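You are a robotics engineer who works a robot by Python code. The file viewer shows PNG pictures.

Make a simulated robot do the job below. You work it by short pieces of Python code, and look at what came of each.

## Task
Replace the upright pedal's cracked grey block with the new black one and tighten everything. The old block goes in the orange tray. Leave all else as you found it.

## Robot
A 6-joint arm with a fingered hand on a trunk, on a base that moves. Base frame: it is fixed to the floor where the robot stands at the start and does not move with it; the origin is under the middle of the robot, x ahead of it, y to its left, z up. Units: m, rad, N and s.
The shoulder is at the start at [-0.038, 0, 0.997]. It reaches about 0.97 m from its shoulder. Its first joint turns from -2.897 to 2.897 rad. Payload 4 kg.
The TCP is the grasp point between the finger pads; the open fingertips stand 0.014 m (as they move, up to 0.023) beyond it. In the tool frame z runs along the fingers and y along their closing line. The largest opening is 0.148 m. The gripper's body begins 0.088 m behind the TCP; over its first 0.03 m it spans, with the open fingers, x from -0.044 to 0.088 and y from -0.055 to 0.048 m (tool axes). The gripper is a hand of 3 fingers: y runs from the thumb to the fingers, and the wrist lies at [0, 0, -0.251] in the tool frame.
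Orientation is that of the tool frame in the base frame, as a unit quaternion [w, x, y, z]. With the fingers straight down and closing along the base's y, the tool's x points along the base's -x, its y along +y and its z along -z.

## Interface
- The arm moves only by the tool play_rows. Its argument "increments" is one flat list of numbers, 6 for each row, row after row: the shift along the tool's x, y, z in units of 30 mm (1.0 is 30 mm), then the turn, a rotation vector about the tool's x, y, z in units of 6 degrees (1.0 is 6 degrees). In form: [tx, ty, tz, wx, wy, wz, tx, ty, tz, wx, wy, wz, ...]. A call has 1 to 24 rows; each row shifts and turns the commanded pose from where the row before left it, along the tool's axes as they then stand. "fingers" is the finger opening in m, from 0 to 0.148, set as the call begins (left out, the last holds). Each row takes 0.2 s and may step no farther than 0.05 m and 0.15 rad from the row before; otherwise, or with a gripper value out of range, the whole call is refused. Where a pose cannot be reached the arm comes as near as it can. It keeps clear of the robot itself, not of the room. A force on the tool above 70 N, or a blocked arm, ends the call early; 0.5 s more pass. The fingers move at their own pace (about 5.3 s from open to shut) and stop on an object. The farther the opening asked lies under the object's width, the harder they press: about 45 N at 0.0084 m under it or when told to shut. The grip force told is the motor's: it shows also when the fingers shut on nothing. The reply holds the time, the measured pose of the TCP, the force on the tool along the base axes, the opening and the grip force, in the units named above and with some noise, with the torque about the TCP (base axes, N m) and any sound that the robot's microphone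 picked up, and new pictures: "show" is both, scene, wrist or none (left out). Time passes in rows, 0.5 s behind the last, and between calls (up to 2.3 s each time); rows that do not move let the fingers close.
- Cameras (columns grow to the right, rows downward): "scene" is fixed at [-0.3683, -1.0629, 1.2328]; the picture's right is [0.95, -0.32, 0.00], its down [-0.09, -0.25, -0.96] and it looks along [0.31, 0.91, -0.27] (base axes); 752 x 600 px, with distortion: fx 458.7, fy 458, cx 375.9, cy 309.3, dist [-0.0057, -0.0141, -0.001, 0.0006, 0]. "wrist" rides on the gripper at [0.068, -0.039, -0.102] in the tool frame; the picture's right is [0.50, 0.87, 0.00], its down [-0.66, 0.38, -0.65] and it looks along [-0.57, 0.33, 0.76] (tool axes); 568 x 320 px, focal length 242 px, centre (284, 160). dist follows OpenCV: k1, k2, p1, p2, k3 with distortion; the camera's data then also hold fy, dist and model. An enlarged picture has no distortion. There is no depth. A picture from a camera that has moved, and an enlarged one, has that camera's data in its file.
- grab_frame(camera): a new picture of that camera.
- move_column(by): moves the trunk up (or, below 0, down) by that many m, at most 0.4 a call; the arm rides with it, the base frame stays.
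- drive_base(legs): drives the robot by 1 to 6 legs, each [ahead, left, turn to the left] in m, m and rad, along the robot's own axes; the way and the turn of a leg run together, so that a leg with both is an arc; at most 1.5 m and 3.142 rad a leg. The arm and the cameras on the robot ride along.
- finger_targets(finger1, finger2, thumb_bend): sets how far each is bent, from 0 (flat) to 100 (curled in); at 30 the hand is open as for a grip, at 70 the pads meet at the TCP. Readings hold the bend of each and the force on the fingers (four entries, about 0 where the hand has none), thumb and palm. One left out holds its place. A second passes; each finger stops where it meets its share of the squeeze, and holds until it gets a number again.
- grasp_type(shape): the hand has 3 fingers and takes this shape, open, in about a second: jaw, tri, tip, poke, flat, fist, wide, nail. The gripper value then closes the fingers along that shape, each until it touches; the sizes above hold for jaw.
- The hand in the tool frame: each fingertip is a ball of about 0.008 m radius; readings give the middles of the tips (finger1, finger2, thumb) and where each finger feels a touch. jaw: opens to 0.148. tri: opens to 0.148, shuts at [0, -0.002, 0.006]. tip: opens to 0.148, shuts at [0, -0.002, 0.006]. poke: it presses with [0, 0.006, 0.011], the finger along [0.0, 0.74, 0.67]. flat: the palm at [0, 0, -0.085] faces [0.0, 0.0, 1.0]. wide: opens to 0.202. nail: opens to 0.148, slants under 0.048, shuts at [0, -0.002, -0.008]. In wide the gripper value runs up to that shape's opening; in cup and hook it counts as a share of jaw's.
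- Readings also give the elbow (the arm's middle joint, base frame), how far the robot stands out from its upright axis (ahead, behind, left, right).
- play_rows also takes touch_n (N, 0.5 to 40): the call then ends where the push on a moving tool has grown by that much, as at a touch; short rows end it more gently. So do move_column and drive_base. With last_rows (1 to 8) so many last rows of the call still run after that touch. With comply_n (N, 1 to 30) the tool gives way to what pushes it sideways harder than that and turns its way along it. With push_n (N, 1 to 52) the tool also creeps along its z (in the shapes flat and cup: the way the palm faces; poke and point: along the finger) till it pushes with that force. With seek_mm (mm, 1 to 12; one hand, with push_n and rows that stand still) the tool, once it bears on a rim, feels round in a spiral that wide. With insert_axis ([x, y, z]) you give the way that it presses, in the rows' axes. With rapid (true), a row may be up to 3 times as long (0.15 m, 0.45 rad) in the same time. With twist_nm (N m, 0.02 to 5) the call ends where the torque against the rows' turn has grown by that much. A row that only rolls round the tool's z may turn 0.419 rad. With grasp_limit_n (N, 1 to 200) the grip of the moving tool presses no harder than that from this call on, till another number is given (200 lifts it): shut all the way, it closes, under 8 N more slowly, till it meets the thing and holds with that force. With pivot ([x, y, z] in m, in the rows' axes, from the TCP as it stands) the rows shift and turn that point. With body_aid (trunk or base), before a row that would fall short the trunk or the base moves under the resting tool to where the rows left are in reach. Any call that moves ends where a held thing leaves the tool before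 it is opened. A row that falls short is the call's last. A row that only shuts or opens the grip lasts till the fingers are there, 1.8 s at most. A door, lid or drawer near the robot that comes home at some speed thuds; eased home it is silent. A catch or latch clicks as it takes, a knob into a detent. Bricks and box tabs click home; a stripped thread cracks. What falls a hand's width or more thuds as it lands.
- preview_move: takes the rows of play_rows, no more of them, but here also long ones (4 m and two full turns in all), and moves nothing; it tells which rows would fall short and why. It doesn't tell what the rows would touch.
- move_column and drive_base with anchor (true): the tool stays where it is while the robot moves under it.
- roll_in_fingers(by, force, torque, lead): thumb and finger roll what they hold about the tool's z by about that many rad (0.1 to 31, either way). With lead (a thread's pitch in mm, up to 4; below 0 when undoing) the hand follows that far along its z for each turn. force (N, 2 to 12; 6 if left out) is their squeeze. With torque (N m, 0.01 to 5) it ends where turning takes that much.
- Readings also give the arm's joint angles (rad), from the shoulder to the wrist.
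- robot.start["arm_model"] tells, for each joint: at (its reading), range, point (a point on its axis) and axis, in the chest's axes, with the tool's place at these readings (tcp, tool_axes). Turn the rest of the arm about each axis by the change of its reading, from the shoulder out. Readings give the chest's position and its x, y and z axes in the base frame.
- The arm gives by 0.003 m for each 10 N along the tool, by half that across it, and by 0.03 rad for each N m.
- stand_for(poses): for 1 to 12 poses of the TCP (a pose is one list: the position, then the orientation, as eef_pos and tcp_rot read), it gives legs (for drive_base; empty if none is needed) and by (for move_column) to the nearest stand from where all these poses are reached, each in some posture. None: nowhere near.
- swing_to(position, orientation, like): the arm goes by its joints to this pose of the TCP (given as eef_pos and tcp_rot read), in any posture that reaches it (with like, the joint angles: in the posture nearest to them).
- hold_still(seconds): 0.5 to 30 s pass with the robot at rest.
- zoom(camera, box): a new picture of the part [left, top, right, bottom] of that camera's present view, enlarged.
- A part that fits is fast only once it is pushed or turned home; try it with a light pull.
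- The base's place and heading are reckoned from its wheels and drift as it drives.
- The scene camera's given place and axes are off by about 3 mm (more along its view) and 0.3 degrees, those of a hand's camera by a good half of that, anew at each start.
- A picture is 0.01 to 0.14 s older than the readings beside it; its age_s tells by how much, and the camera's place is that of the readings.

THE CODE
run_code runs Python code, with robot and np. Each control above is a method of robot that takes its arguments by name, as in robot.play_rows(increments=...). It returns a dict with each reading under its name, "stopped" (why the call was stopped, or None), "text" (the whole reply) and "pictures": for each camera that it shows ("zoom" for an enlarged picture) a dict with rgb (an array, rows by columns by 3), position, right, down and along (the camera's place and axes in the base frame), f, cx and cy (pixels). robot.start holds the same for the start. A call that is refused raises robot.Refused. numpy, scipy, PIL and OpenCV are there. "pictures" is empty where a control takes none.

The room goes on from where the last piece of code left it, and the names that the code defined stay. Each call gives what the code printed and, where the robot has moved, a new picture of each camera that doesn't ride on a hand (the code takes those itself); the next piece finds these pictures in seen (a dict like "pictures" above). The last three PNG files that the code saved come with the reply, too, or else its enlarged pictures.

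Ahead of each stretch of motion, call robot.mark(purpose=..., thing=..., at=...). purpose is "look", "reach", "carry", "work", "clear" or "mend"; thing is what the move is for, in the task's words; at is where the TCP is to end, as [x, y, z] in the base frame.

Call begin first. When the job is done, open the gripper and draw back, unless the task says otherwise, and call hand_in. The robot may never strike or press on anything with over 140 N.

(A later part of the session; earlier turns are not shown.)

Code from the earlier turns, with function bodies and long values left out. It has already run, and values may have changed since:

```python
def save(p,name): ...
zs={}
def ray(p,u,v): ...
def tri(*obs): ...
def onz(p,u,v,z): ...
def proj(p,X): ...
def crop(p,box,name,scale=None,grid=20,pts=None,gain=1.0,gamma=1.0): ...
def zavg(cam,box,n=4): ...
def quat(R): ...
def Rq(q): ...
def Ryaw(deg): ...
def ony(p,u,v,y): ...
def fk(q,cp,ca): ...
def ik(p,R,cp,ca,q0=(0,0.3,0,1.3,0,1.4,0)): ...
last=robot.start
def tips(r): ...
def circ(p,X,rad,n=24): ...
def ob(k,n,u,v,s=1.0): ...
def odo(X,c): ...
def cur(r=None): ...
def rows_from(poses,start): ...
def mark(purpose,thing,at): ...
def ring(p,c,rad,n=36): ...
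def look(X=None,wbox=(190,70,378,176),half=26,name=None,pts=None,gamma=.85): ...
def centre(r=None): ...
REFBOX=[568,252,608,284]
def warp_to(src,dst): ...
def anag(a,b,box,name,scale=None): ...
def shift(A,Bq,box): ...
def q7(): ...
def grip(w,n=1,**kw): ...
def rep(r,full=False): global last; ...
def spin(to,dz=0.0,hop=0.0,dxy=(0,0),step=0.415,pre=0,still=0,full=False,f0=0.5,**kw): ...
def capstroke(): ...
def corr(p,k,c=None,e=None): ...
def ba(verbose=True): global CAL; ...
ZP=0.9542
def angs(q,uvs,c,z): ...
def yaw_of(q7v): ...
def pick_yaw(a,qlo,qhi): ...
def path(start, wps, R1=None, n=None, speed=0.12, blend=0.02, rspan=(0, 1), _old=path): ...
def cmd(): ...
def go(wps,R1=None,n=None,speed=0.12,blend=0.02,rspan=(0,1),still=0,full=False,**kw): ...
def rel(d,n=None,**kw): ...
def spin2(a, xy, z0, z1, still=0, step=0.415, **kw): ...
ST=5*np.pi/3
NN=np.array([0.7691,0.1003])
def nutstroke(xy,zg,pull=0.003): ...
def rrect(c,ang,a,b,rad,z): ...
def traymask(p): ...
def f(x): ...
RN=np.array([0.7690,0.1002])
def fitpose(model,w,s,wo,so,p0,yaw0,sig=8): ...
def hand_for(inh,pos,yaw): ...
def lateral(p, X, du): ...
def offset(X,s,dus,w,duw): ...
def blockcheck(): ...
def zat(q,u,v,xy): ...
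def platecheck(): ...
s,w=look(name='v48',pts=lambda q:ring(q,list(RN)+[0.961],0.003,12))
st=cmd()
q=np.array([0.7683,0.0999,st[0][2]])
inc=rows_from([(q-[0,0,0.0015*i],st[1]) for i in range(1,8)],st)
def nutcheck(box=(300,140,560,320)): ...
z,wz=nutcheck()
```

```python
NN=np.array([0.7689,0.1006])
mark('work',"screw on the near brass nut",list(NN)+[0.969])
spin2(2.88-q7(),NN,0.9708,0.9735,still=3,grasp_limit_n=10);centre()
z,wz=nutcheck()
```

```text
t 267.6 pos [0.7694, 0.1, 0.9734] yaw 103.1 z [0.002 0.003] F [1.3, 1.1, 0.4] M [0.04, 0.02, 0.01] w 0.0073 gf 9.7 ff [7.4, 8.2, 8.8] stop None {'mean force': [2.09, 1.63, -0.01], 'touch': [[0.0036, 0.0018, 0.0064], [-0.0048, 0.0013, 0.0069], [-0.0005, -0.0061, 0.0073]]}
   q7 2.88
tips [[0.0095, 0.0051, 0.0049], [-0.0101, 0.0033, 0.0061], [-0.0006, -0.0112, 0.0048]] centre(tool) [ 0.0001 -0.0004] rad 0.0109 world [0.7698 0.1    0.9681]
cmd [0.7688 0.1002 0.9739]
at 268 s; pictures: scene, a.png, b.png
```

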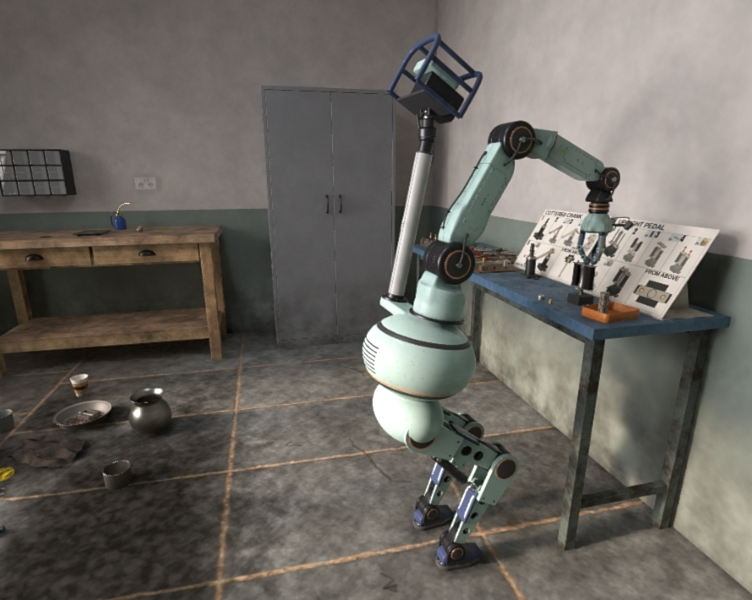

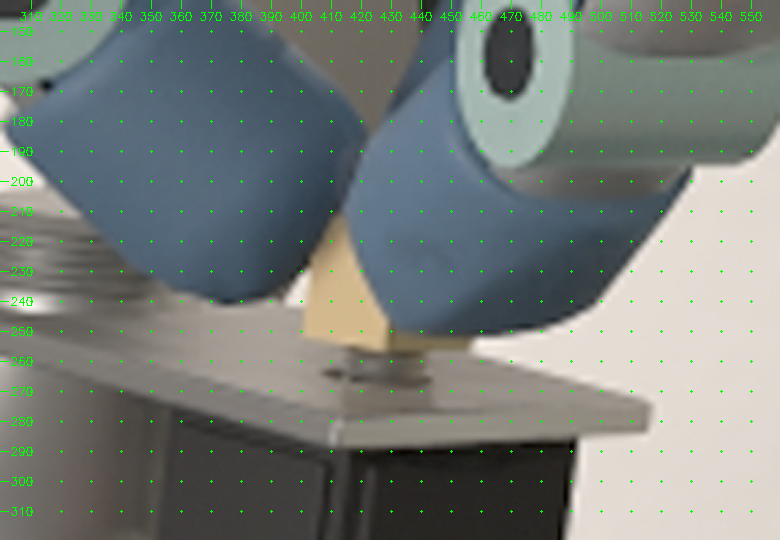

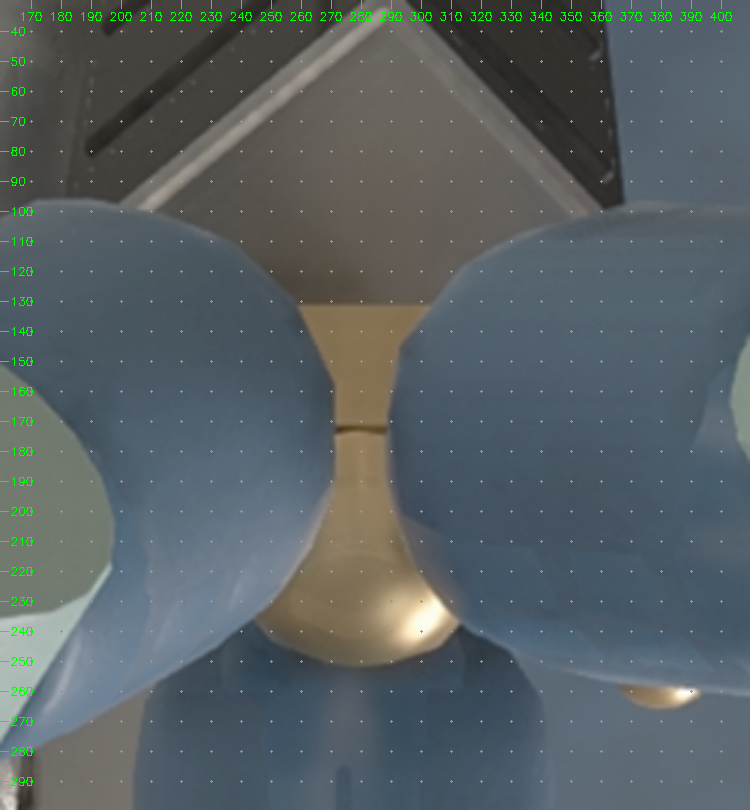

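```python
NN=np.array([0.7693,0.1006])
def downstroke(xy,zg,a=ST,back=ST,force=10,**kw):
    grip(0.016)
    spin2(-back,xy,max(zg+0.003,0.975),zg)
    grip(0.0,grasp_limit_n=force);centre()
    if last['grip_width']<0.004: return False
    r=spin2(a,xy,zg,zg-0.0003,**kw);centre();return r['stopped'] is None
for zg in (0.9720,0.9716,0.9712):
    ok=downstroke(NN,zg,twist_nm=0.12)
    if not ok: break
z,wz=nutcheck()
```

```text
t 268.9 pos [0.7692, 0.0998, 0.9733] yaw 103.3 z [0.004 0.002] F [0.4, -0.4, 0.1] M [0.01, 0.0, 0.01] w 0.0161 gf 0.1 ff [0.1, 0.1, 0.1] stop None {'mean force': [0.29, 0.22, 0.4]}
t 272.1 pos [0.7696, 0.1007, 0.971] yaw 43.2 z [-0.004  0.   ] F [-0.4, 0.0, -0.6] M [-0.01, 0.0, 0.03] w 0.0166 gf 0.0 ff [0.0, 0.0, 0.1] stop None {}
   q7 -2.354
t 273.0 pos [0.7696, 0.1008, 0.9707] yaw 43.1 z [0.002 0.001] F [-0.4, 0.0, 0.1] M [0.02, 0.03, -0.01] w 0.0089 gf 10.4 ff [7.2, 7.8, 7.2] stop None {'mean force': [0.07, 0.17, 0.36], 'touch': [[0.0053, 0.0034, 0.0048], [-0.0049, 0.003, 0.0054], [0.0003, -0.0059, 0.0046]]}
tips [[0.0087, 0.0054, 0.0042], [-0.0088, 0.0049, 0.0062], [0.0001, -0.011, 0.0048]] centre(tool) [ 0.0001 -0.0006] rad 0.0104 world [0.7699 0.1003 0.9656]
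t 276.9 pos [0.7698, 0.1005, 0.9736] yaw 103.2 z [0.001 0.002] F [-1.1, 0.1, -0.5] M [-0.05, 0.04, 0.03] w 0.009 gf 10.0 ff [6.8, 7.2, 6.4] stop None {'touch': [[0.0049, 0.0032, 0.0063], [-0.0052, 0.0019, 0.0064], [0.0, -0.0039, 0.0059]]}
   q7 2.882
tips [[0.0087, 0.0054, 0.0042], [-0.0088, 0.0043, 0.0054], [0.0001, -0.011, 0.0048]] centre(tool) [ 0.0003 -0.0006] rad 0.0104 world [0.7705 0.1004 0.9688]
t 278.5 pos [0.7695, 0.0998, 0.9725] yaw 103.2 z [-0.002  0.001] F [0.6, -0.1, -0.8] M [-0.04, 0.01, -0.01] w 0.0159 gf 0.0 ff [0.0, 0.1, 0.0] stop None {'mean force': [-0.14, -0.05, -0.09]}
t 281.7 pos [0.7686, 0.1, 0.9715] yaw 43.4 z [0. 0.] F [-0.8, 0.7, -0.5] M [0.03, -0.02, 0.06] w 0.0159 gf 0.1 ff [0.0, 0.0, 0.0] stop None {}
   q7 -2.358
t 282.8 pos [0.7688, 0.0998, 0.9716] yaw 43.2 z [0. 0.] F [0.9, -0.3, 0.8] M [-0.02, -0.02, 0.03] w 0.0078 gf 10.1 ff [7.6, 7.7, 8.4] stop None {'mean force': [0.3, -0.01, 0.33], 'touch': [[0.0036, 0.0026, 0.0056], [-0.0053, 0.003, 0.0061], [0.0001, -0.0052, 0.0067]]}
tips [[0.0093, 0.005, 0.0052], [-0.0095, 0.0058, 0.0049], [0.0002, -0.0111, 0.0057]] centre(tool) [-0.0003 -0.0002] rad 0.0109 world [0.7692 0.0999 0.9663]
t 286.0 pos [0.7699, 0.1001, 0.9719] yaw 103.2 z [0.001 0.004] F [0.7, -1.5, -0.8] M [0.0, -0.03, 0.02] w 0.0085 gf 9.7 ff [7.2, 7.9, 8.5] stop None {'touch': [[0.0039, 0.0022, 0.0055], [-0.0052, 0.0018, 0.0059], [-0.0003, -0.0055, 0.0075]]}
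   q7 2.876
tips [[0.0093, 0.005, 0.0052], [-0.0103, 0.005, 0.0037], [0.0002, -0.0111, 0.0057]] centre(tool) [-0.0005 -0.0001] rad 0.011 world [0.7699 0.1006 0.967 ]
t 287.2 pos [0.7699, 0.1001, 0.9719] yaw 103.2 z [0.001 0.004] F [0.0, -1.0, 0.4] M [0.03, -0.01, 0.01] w 0.0159 gf 0.0 ff [0.0, 0.0, 0.0] stop None {'mean force': [0.05, -0.14, 0.21]}
t 290.4 pos [0.7703, 0.1007, 0.9695] yaw 43.3 z [-0.005  0.002] F [-0.6, 0.2, 0.5] M [-0.02, 0.01, 0.01] w 0.0161 gf 0.1 ff [0.1, 0.0, 0.0] stop None {}
   q7 -2.356
t 291.3 pos [0.7705, 0.1004, 0.9693] yaw 43.1 z [-0.003  0.003] F [0.1, -1.1, 0.1] M [0.0, -0.01, -0.01] w 0.0071 gf 10.4 ff [7.1, 6.8, 8.2] stop None {'mean force': [0.19, -0.49, 0.29], 'touch': [[0.0056, 0.0025, 0.0058], [-0.0051, 0.0023, 0.0054], [-0.0002, -0.0064, 0.006]]}
tips [[0.0102, 0.005, 0.0059], [-0.0096, 0.0058, 0.0048], [0.0001, -0.011, 0.0057]] centre(tool) [0.0001 0.0002] rad 0.0112 world [0.7703 0.1005 0.9638]
t 294.5 pos [0.7689, 0.1003, 0.9703] yaw 102.9 z [ 0.002 -0.001] F [-0.6, -2.6, 2.5] M [-0.04, 0.01, 0.04] w 0.007 gf 10.3 ff [10.3, 8.0, 9.2] stop None {'touch': [[0.0053, 0.0035, 0.0072], [-0.0051, 0.0022, 0.0074], [0.0004, -0.0052, 0.0072]]}
   q7 2.89
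tips [[0.0091, 0.0047, 0.0047], [-0.0096, 0.0058, 0.0048], [-0.0002, -0.0096, 0.0046]] centre(tool) [-0.0005  0.0008] rad 0.0104 world [0.768  0.1006 0.9656]
cmd [0.7695 0.1006 0.9709]
at 294 s; pictures: scene, a.png, b.png
```

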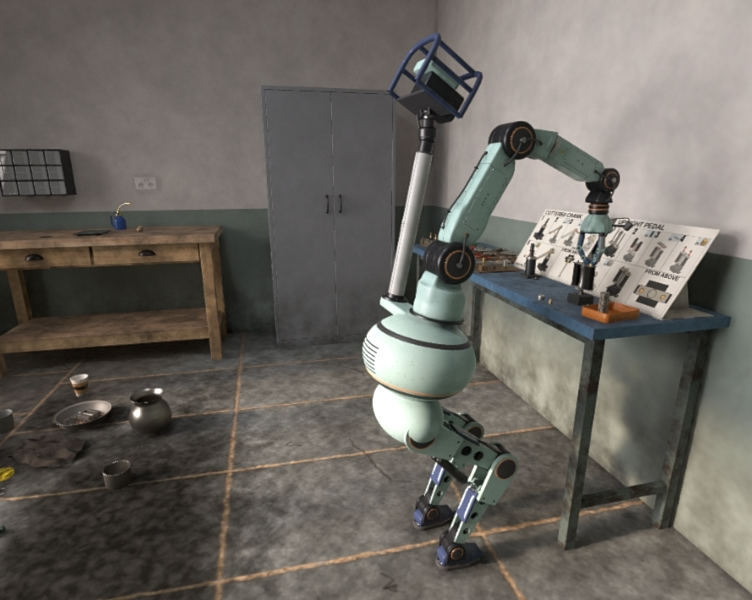

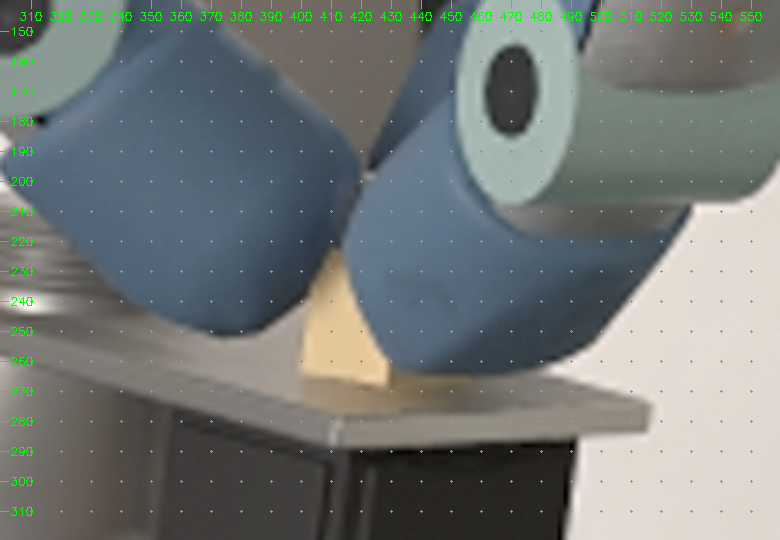

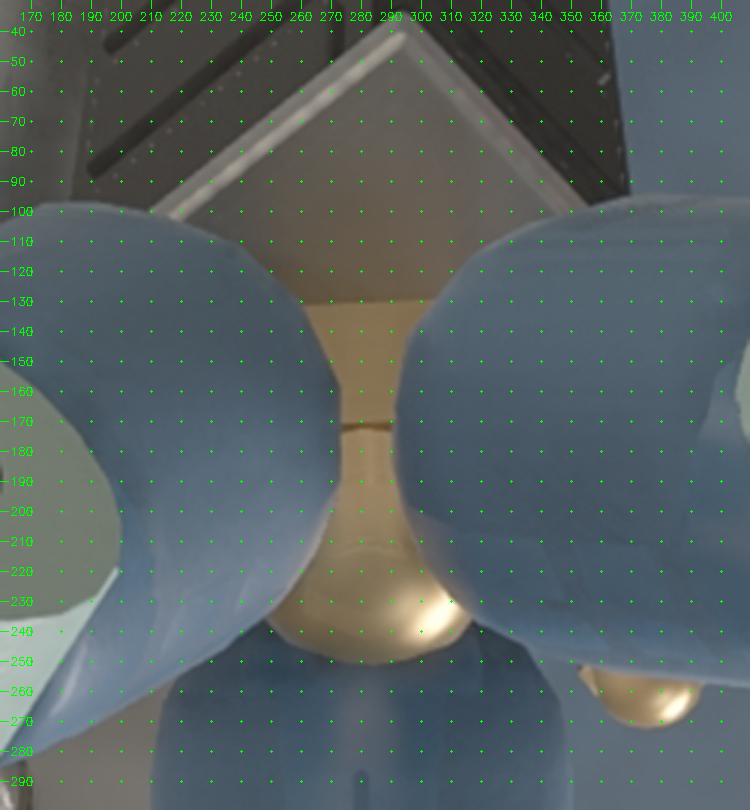

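```python
NN=np.array([0.7692,0.1003])
grip(0.016)
spin2(-np.pi,NN,0.975,0.9700)
grip(0.0,grasp_limit_n=22,n=3);centre()
def turn(a,step=0.12,still=3,**kw):
    n=int(np.ceil(abs(a)/step));r=rep(robot.play_rows(increments=[0.,0.,0.,0.,0.,float(np.degrees(a/n)/6)]*n+[0.]*6*still,**kw));print('   q7',q7());return r
z,wz=nutcheck()
```

```text
t 295.8 pos [0.769, 0.1008, 0.9699] yaw 103.2 z [ 0.002 -0.001] F [-1.0, 0.1, 0.5] M [-0.02, 0.0, 0.0] w 0.016 gf 0.2 ff [0.0, 0.0, 0.0] stop None {'mean force': [0.07, -1.01, 0.94]}
t 298.0 pos [0.7697, 0.1002, 0.9699] yaw -76.5 z [ 0.004 -0.001] F [0.5, -0.4, 0.2] M [0.0, -0.05, -0.02] w 0.0172 gf 0.2 ff [0.0, 0.1, 0.0] stop None {}
   q7 -0.264
t 299.4 pos [0.7698, 0.1002, 0.9702] yaw -76.8 z [ 0.003 -0.002] F [0.6, 0.4, 1.6] M [-0.02, 0.01, 0.0] w 0.0104 gf 14.8 ff [12.5, 12.4, 12.1] stop None {'mean force': [0.17, 0.09, 0.24], 'touch': [[0.0046, 0.0031, 0.0061], [-0.0051, 0.0029, 0.0066], [0.0002, -0.0047, 0.0064]]}
tips [[0.0096, 0.0049, 0.0053], [-0.0082, 0.0052, 0.0036], [-0.0005, -0.0102, 0.0044]] centre(tool) [ 0.0006 -0.    ] rad 0.0102 world [0.7697 0.1008 0.9658]
cmd [0.7691 0.1002 0.9699]
at 299 s; pictures: scene, a.png, b.png
```

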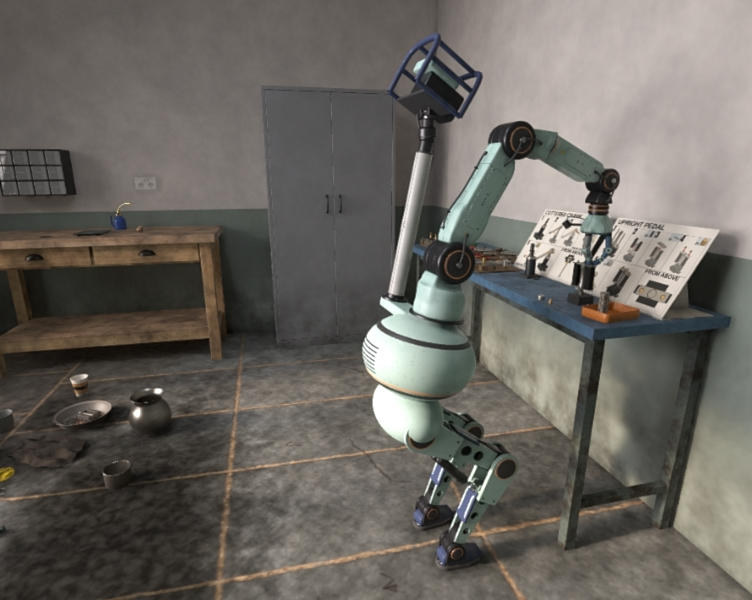

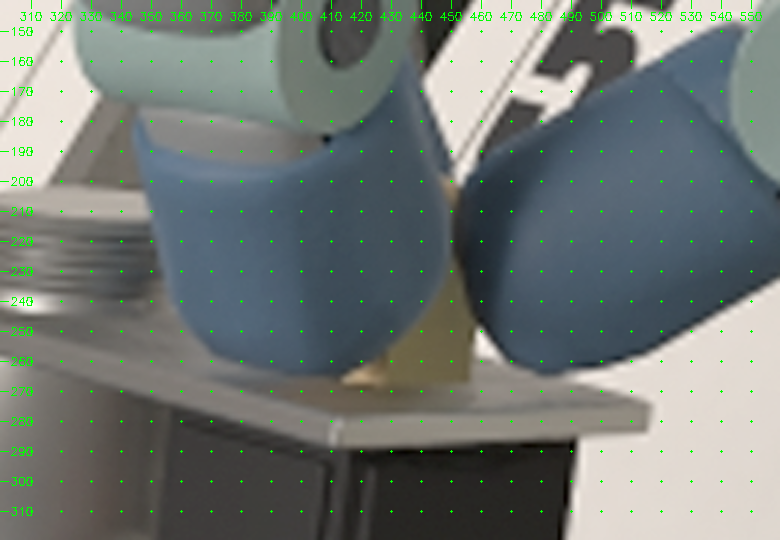

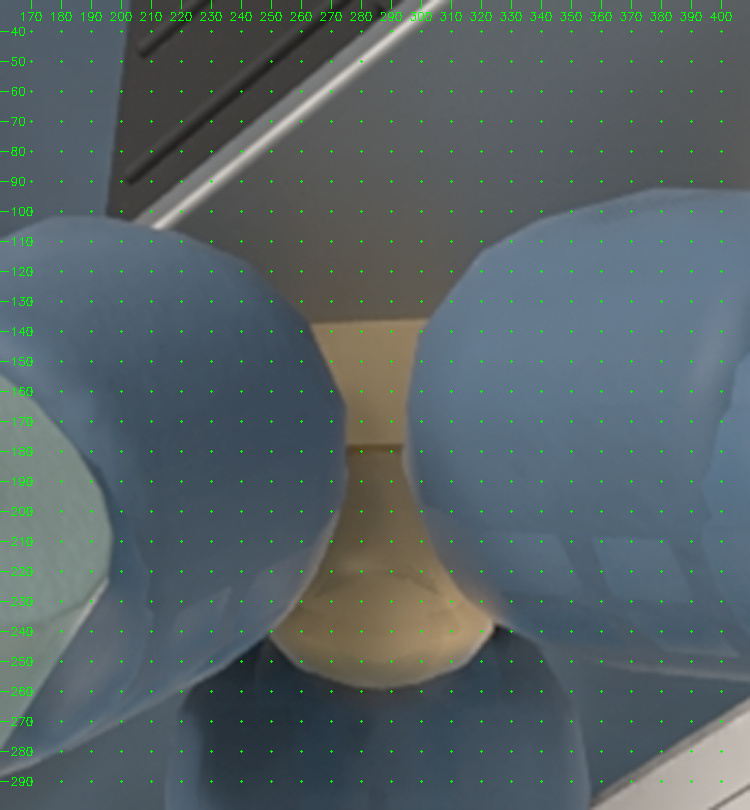

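```python
mark('work',"tighten the near brass nut",list(NN)+[0.9695])
r=turn(2.4,twist_nm=0.10);centre()
z,wz=nutcheck()
```

```text
t 304.1 pos [0.7689, 0.1005, 0.9714] yaw 145.3 z [0.003 0.003] F [-1.3, 3.8, 5.4] M [0.08, -0.01, 0.01] w 0.0089 gf 22.5 ff [18.2, 19.9, 20.4] stop None {'mean force': [-1.21, 3.52, 4.85], 'touch': [[0.0046, 0.0018, 0.0057], [-0.0049, 0.002, 0.005], [-0.0006, -0.005, 0.0055]]}
   q7 2.143
tips [[0.0093, 0.0053, 0.0042], [-0.0087, 0.0045, 0.0035], [0.0001, -0.0092, 0.0056]] centre(tool) [0.0005 0.0007] rad 0.0099 world [0.7689 0.0996 0.967 ]
cmd [0.7693 0.1001 0.9699]
at 304 s; pictures: scene, a.png, b.png
```

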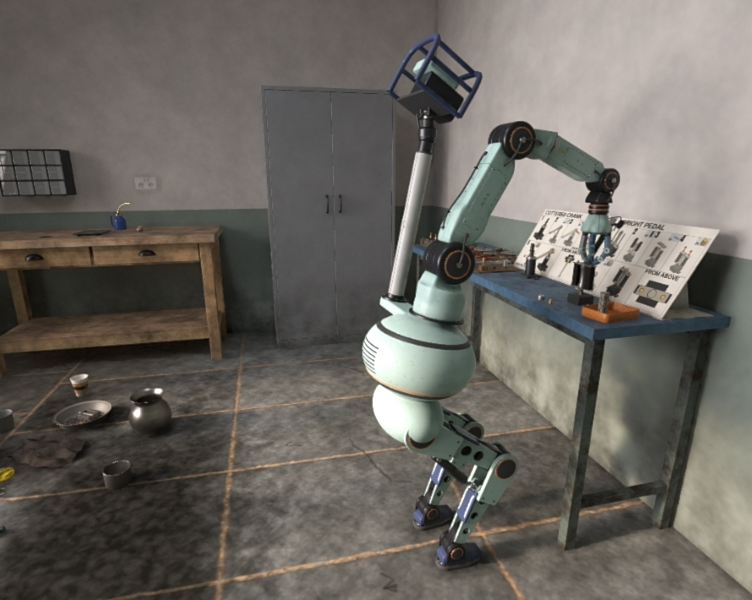

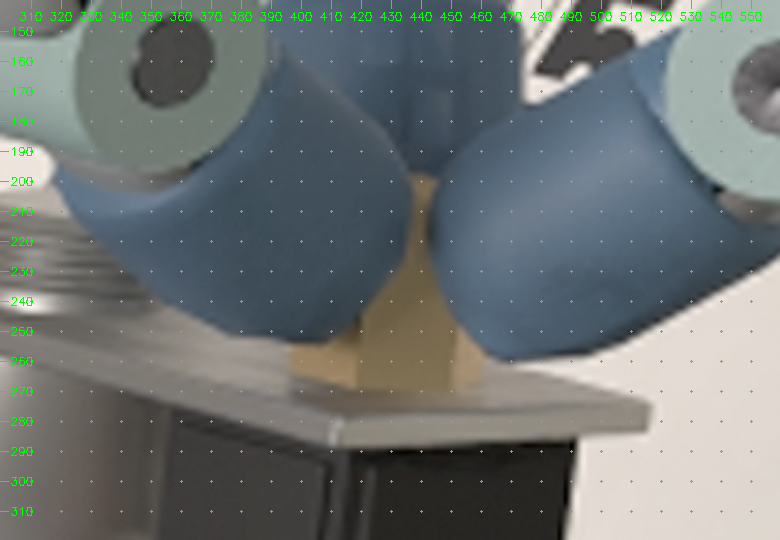

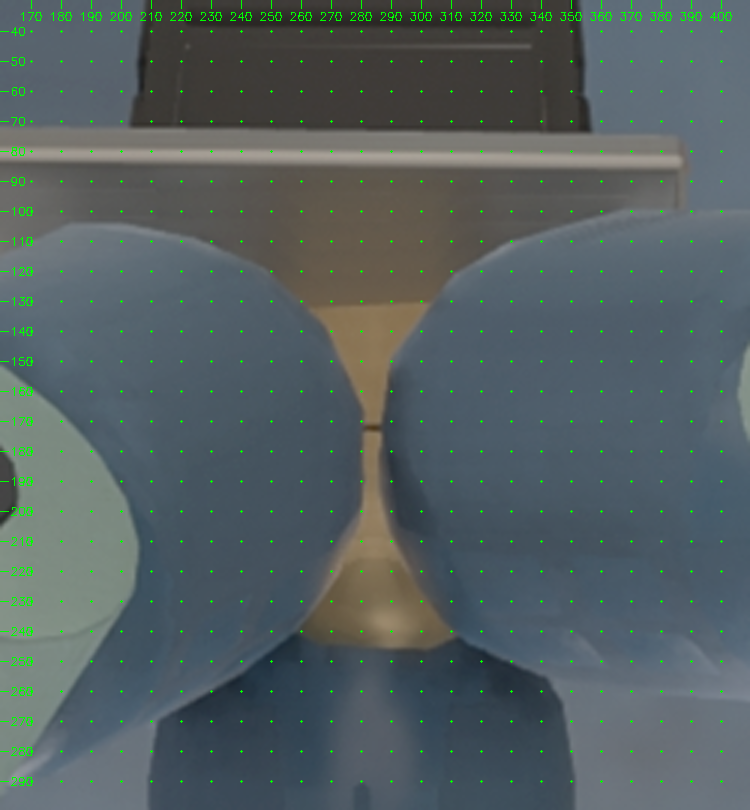

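```python
r=turn(2.95-q7(),twist_nm=0.10);centre()
z,wz=nutcheck()
```

```text
t 306.2 pos [0.7715, 0.0999, 0.9745] yaw 99.5 z [ 0.002 -0.001] F [3.0, 1.5, 11.0] M [0.01, 0.02, 0.02] w 0.0099 gf 21.9 ff [0.0, 16.4, 28.8] stop None {'mean force': [2.68, 1.61, 11.3], 'touch': [None, [-0.0055, 0.0019, 0.0111], [0.0015, -0.0018, 0.0062]]}
   q7 2.948
tips [[0.0079, 0.0023, 0.0039], [-0.0079, 0.0062, 0.0045], [-0.001, -0.0037, 0.0012]] centre(tool) [0.     0.0044] rad 0.0081 world [0.7672 0.0991 0.9713]
cmd [0.7694 0.0995 0.97  ]
at 306 s; pictures: scene, a.png, b.png
```

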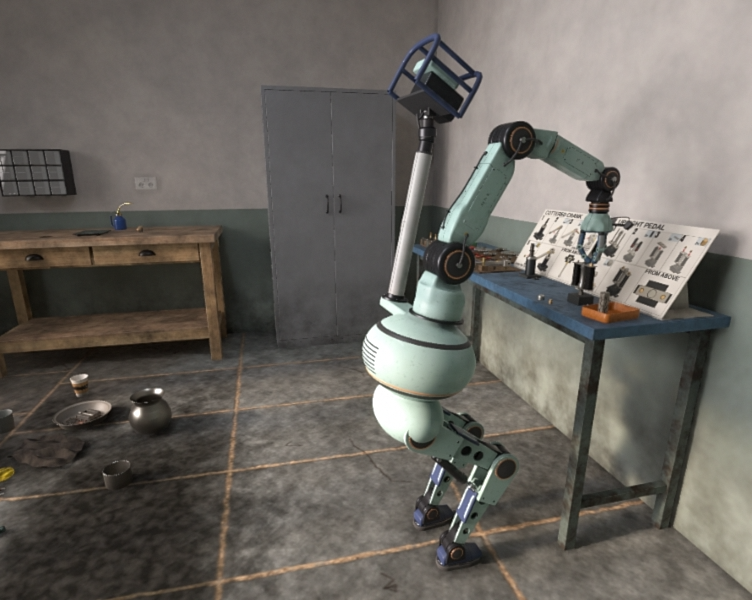

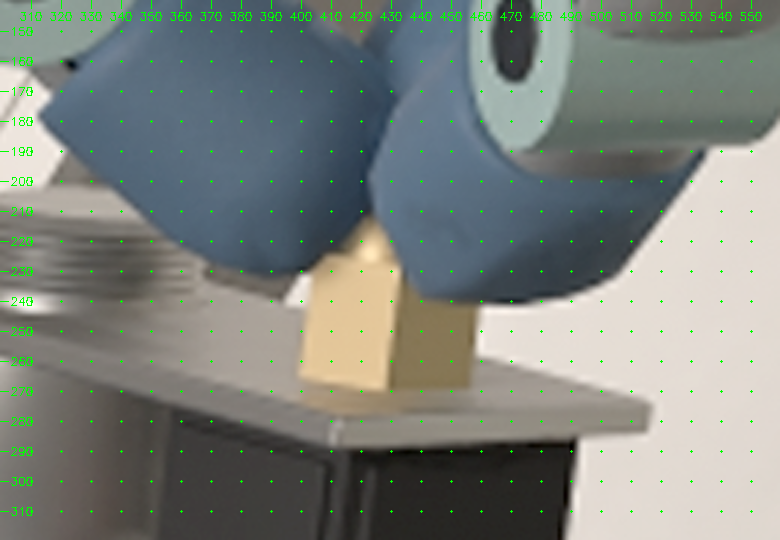

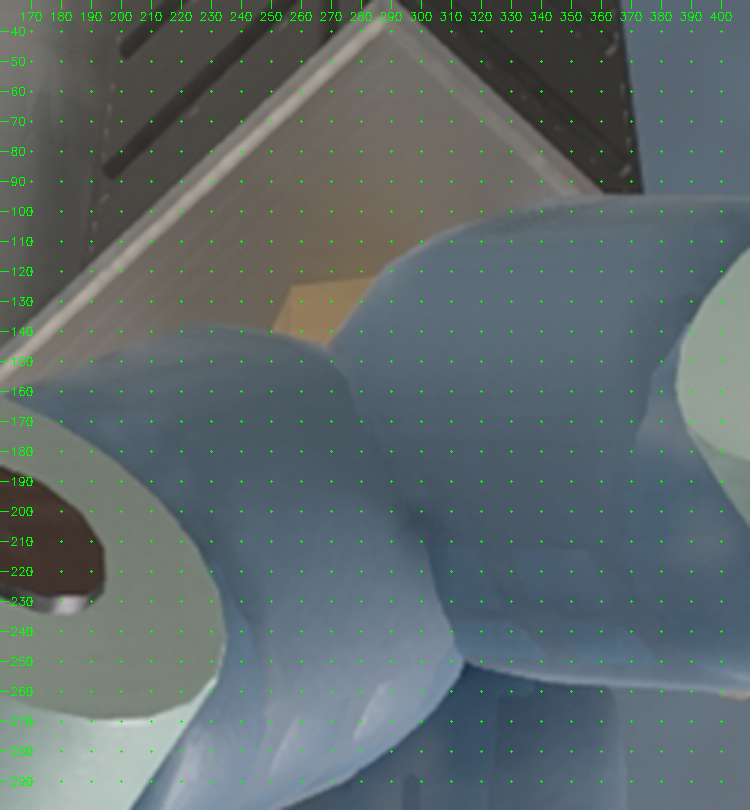

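```python
def hexang(q,a,b,z=ZP):
    d=onz(q,*b,z)-onz(q,*a,z);return np.degrees(np.arctan2(d[1],d[0]))%60
print(hexang(wz,(257,125),(285,121.5)))
go(list(NN)+[0.9745],None,n=2,still=2,fingers=0.016)
spin2(-np.radians(127.5),NN,0.975,0.9696)
grip(0.0,grasp_limit_n=13,n=2);centre()
z,wz=nutcheck();crop(wz,(160,30,410,300),'c.png',scale=3,grid=10,gamma=.7)
if last['grip_width']>0.005:
    r=turn(1.0,step=0.1,twist_nm=0.08);centre()
z,wz=nutcheck()
```

```text
47.507644094767954
t 307.4 pos [0.7694, 0.1005, 0.9749] yaw 99.5 z [ 0.    -0.003] F [-0.2, -0.6, 0.8] M [0.0, -0.04, 0.01] w 0.0163 gf 0.1 ff [0.0, 0.1, 0.0] stop None {'mean force': [-0.32, -0.03, 0.08]}
t 309.3 pos [0.769, 0.1021, 0.9701] yaw -133.1 z [-0.003  0.001] F [-0.2, 0.1, 0.3] M [-0.01, 0.03, 0.02] w 0.0165 gf 0.0 ff [0.0, 0.0, 0.5] stop None {'touch': [None, None, [0.0017, -0.0179, 0.0146]]}
   q7 0.724
t 310.4 pos [0.7691, 0.1017, 0.9705] yaw -133.2 z [0. 0.] F [-0.1, 1.2, 1.5] M [0.03, 0.03, -0.01] w 0.0076 gf 9.3 ff [6.9, 7.5, 8.6] stop None {'mean force': [0.05, 0.18, 1.01], 'touch': [[0.0039, 0.0017, 0.0063], [-0.0052, 0.003, 0.0061], [-0.0003, -0.0049, 0.0061]]}
tips [[0.0093, 0.0057, 0.0042], [-0.0096, 0.0065, 0.0047], [0.0002, -0.0112, 0.0058]] centre(tool) [-0.0004  0.    ] rad 0.0112 world [0.7688 0.1014 0.9656]
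cmd [0.7693 0.1008 0.9687]
t 313.1 pos [0.77, 0.1, 0.9705] yaw 169.2 z [0.002 0.002] F [0.2, 0.0, 3.3] M [0.03, -0.03, 0.04] w 0.007 gf 13.0 ff [10.4, 11.0, 12.3] stop None {'mean force': [0.7, -0.06, 2.96], 'touch': [[0.0052, 0.0022, 0.007], [-0.0051, 0.0031, 0.007], [0.0005, -0.0044, 0.0069]]}
   q7 1.73
tips [[0.0093, 0.0036, 0.0058], [-0.0088, 0.0064, 0.0044], [0.0001, -0.0102, 0.0056]] centre(tool) [-0.0005  0.0002] rad 0.0104 world [0.7695 0.0999 0.9652]
cmd [0.7696 0.1005 0.9691]
at 313 s; pictures: scene, c.png, a.png, b.png
```

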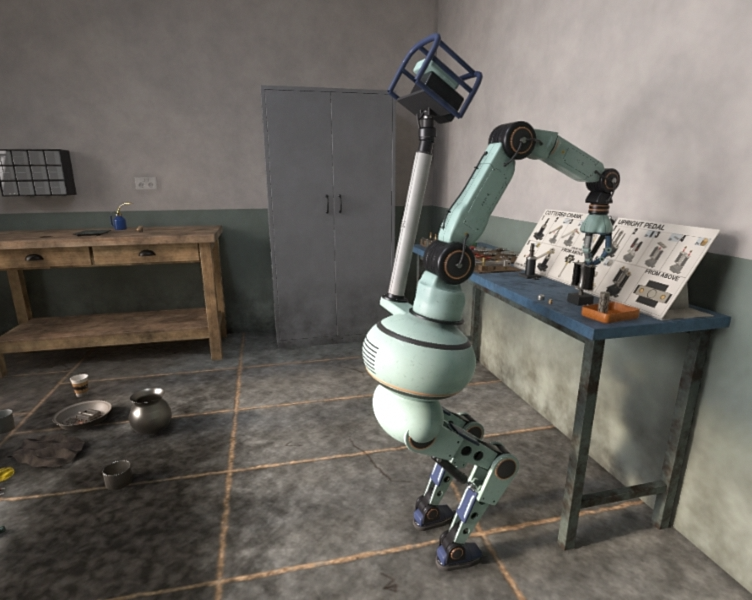

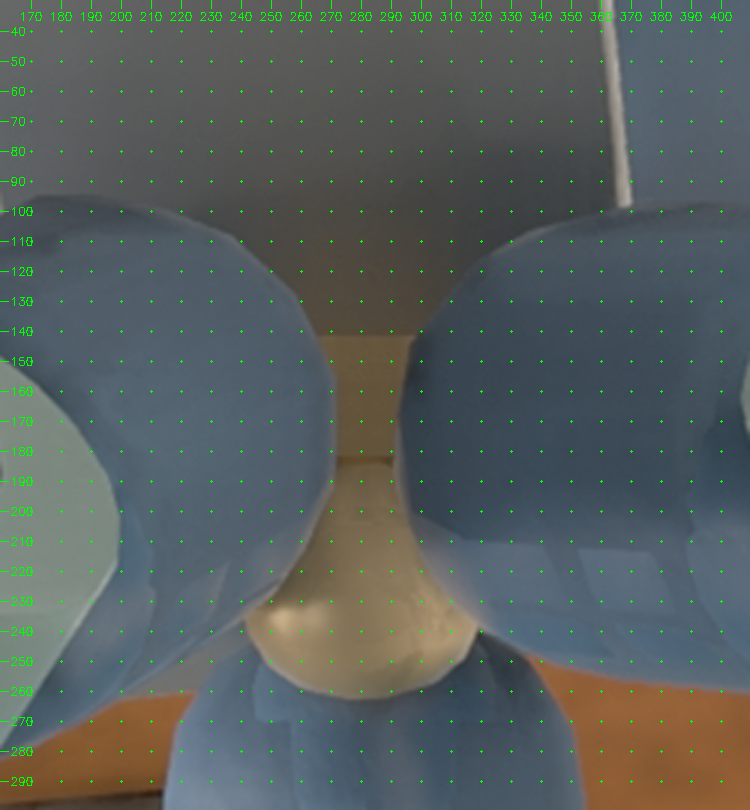

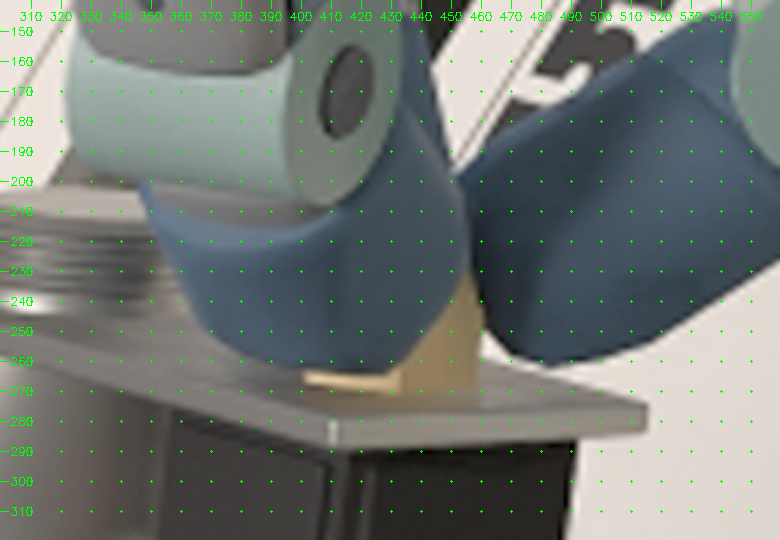

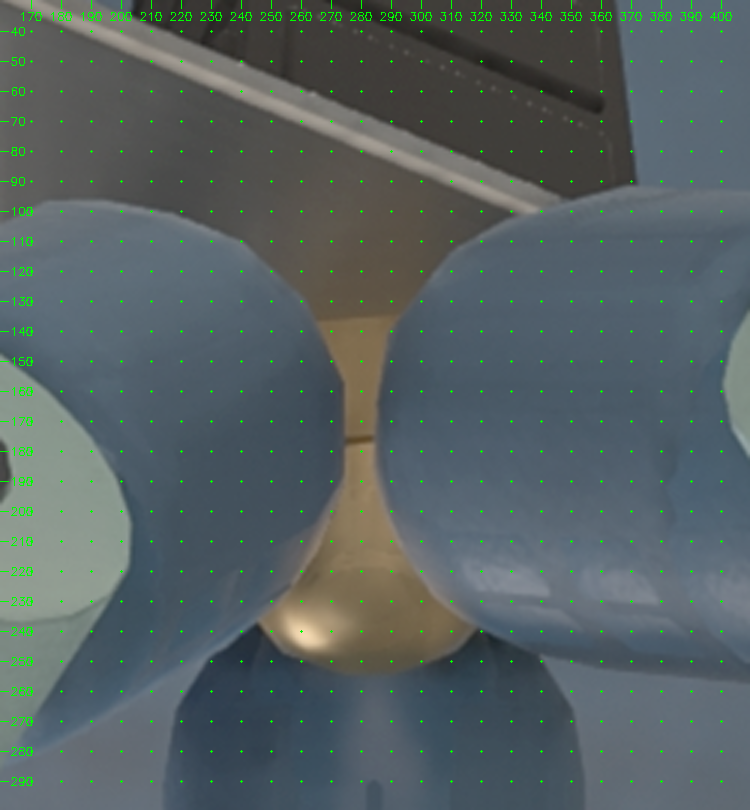

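```python
r=turn(0.7,step=0.08,twist_nm=0.08);centre()
z,wz=nutcheck()
```

```text
t 315.8 pos [0.7719, 0.1013, 0.9708] yaw 129.2 z [ 0.007 -0.003] F [8.0, -1.2, 4.8] M [0.03, -0.06, 0.0] w 0.0065 gf 13.3 ff [9.6, 0.1, 0.0] stop None {'mean force': [4.39, -0.5, 4.68], 'touch': [[0.0028, 0.0031, 0.0059], None, None]}
   q7 2.433
tips [[0.0084, 0.0032, 0.0045], [-0.0089, -0.0051, 0.0022], [-0.0002, -0.0092, 0.0055]] centre(tool) [-0.0009  0.0005] rad 0.0097 world [0.7709 0.1017 0.9667]
cmd [0.7696 0.1005 0.9692]
at 316 s; pictures: scene, a.png, b.png
```

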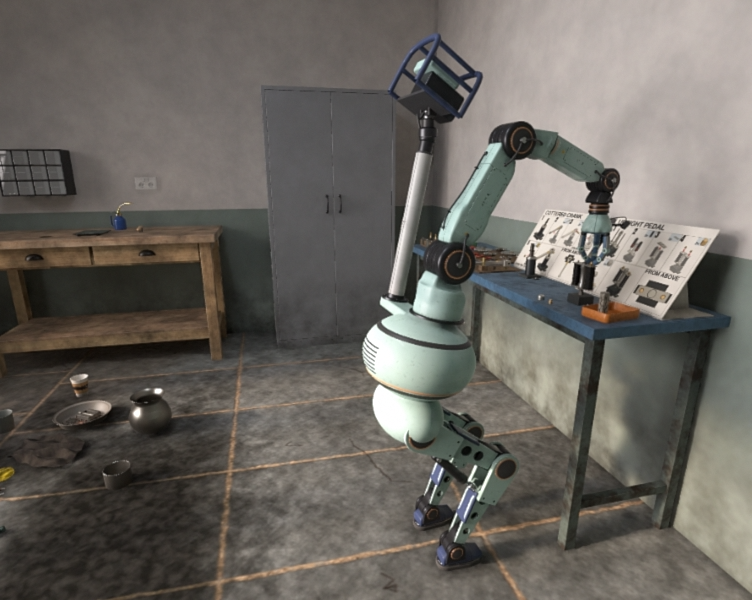

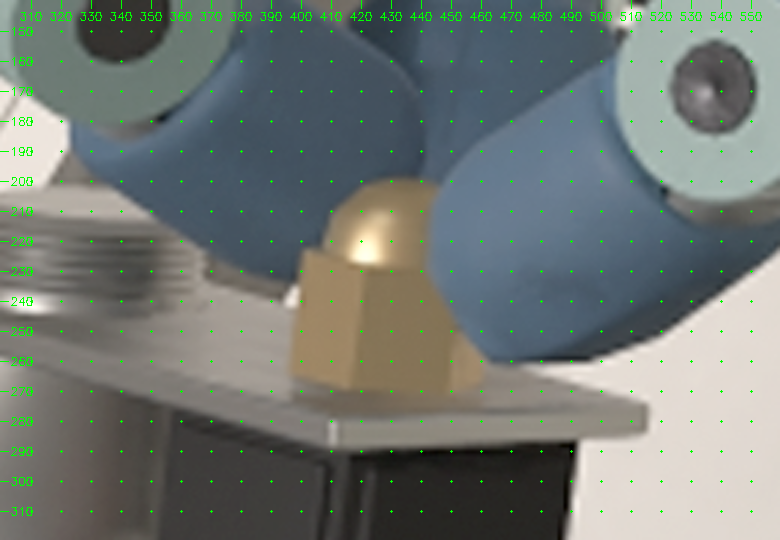

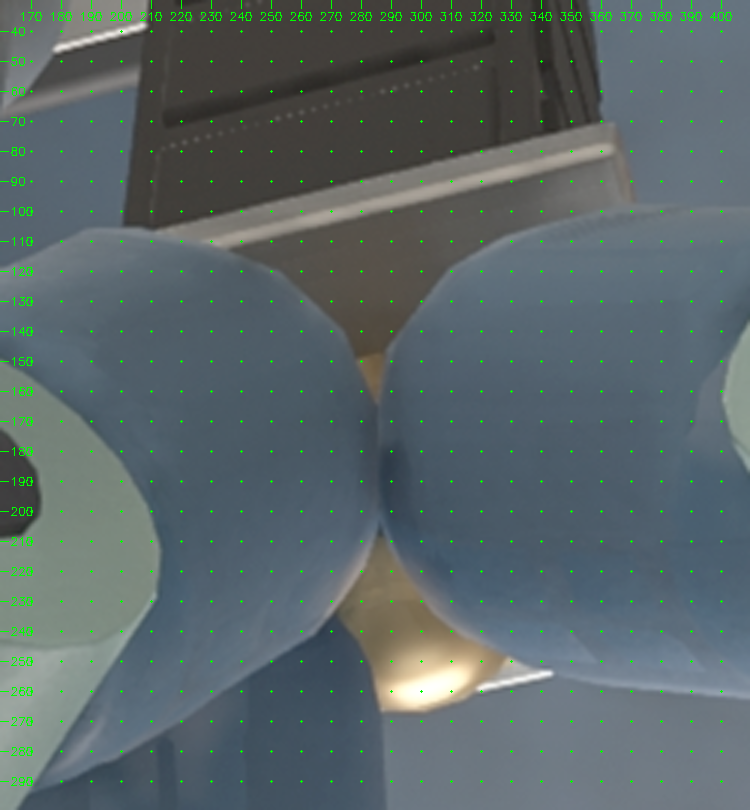

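```python
anag(zs['rodF'],z,(380,185,490,295),'c.png')
mark('work',"tighten the near brass nut",list(NN)+[0.969])
go(list(NN)+[0.971],None,n=2,still=2,fingers=0.016)
r=go(list(NN)+[0.9686],-214.,n=3)
z,wz=nutcheck();zs['n_before']=z
```

```text
t 318.4 pos [0.7702, 0.1008, 0.9706] yaw 129.3 z [0.005 0.002] F [0.6, -0.4, 0.3] M [0.06, 0.02, -0.01] w 0.0159 gf 0.1 ff [0.0, 0.1, 0.0] stop None {'mean force': [0.07, -0.42, 0.16]}
t 319.3 pos [0.7701, 0.1011, 0.9698] yaw 145.9 z [0.006 0.   ] F [-0.6, 0.1, 2.2] M [0.01, -0.01, 0.01] w 0.0159 gf 0.1 ff [0.9, 0.0, 1.3] stop None {'touch': [[0.0138, 0.0063, 0.0151], None, [-0.0019, -0.0171, 0.0144]]}
cmd [0.7691 0.1005 0.9688]
at 319 s; pictures: scene, c.png, a.png, b.png
```

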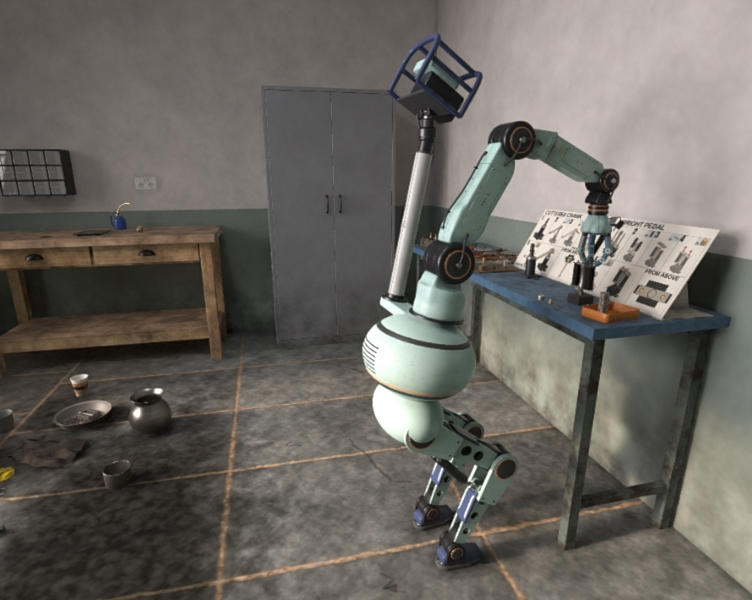

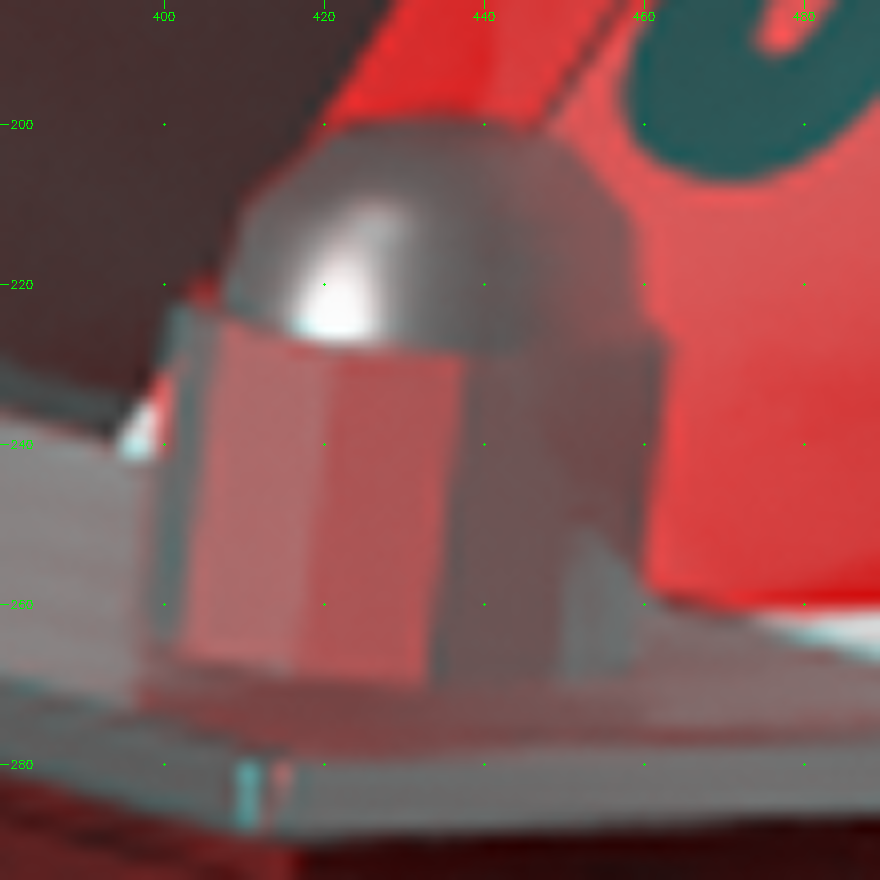

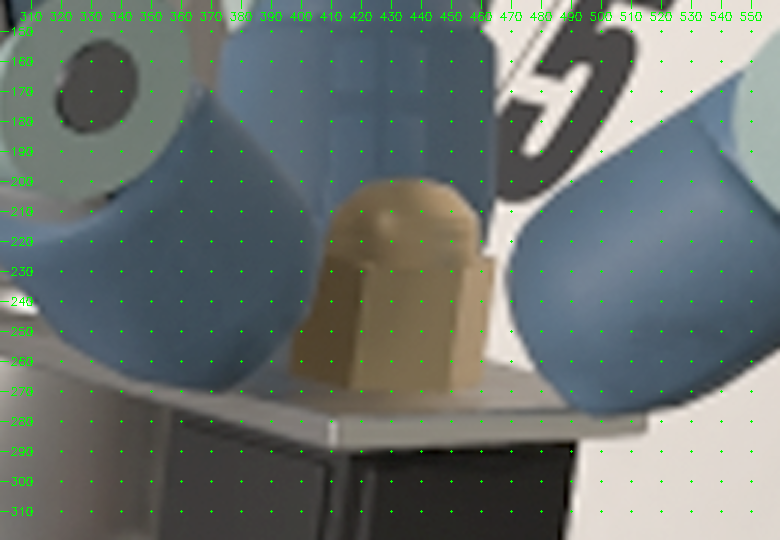

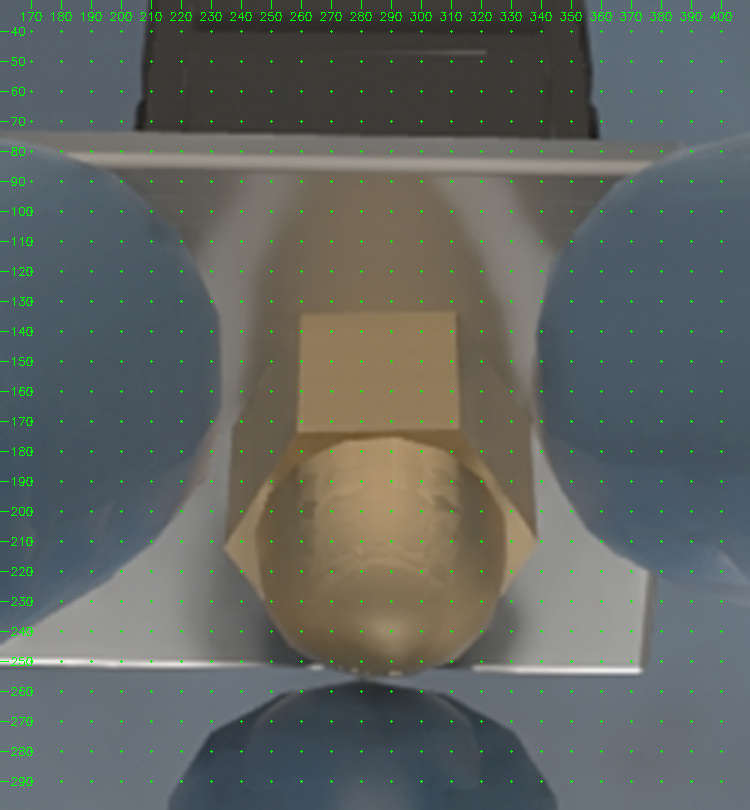

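```python
go([NN[0]+0.0006,NN[1],0.9686],None,n=2,still=2,fingers=0.0,grasp_limit_n=18);centre()
r=turn(0.42,step=0.14,still=0,twist_nm=0.2);centre()
z,wz=nutcheck();anag(zs['n_before'],z,(380,185,490,295),'c.png')
```

```text
t 320.8 pos [0.7704, 0.1013, 0.9698] yaw 145.8 z [0.006 0.   ] F [1.1, 1.5, 3.2] M [0.0, -0.03, 0.0] w 0.0073 gf 18.2 ff [15.6, 15.2, 17.4] stop None {'mean force': [1.32, 0.78, 2.42], 'touch': [[0.0056, 0.0025, 0.005], [-0.0046, 0.0024, 0.0063], [0.0003, -0.0054, 0.0055]]}
tips [[0.0082, 0.0064, 0.0048], [-0.0087, 0.0041, 0.005], [-0.0002, -0.0099, 0.0054]] centre(tool) [0.0005 0.0001] rad 0.01 world [0.7708 0.101  0.9647]
t 321.9 pos [0.7691, 0.1011, 0.9713] yaw 122.0 z [ 0.004 -0.005] F [1.8, 3.5, 7.0] M [0.04, -0.03, 0.04] w 0.0074 gf 18.2 ff [15.6, 17.3, 17.8] stop None {'touch': [[0.0057, 0.0018, 0.0051], [-0.004, 0.0041, 0.0059], [0.0006, -0.0043, 0.007]]}
   q7 2.56
tips [[0.0097, 0.0026, 0.0052], [-0.0068, 0.0074, 0.0038], [0.0001, -0.0091, 0.0046]] centre(tool) [0.0002 0.0006] rad 0.0097 world [0.7687 0.1006 0.9668]
cmd [0.7699 0.1003 0.9687]
at 322 s; pictures: scene, a.png, b.png, c.png
```

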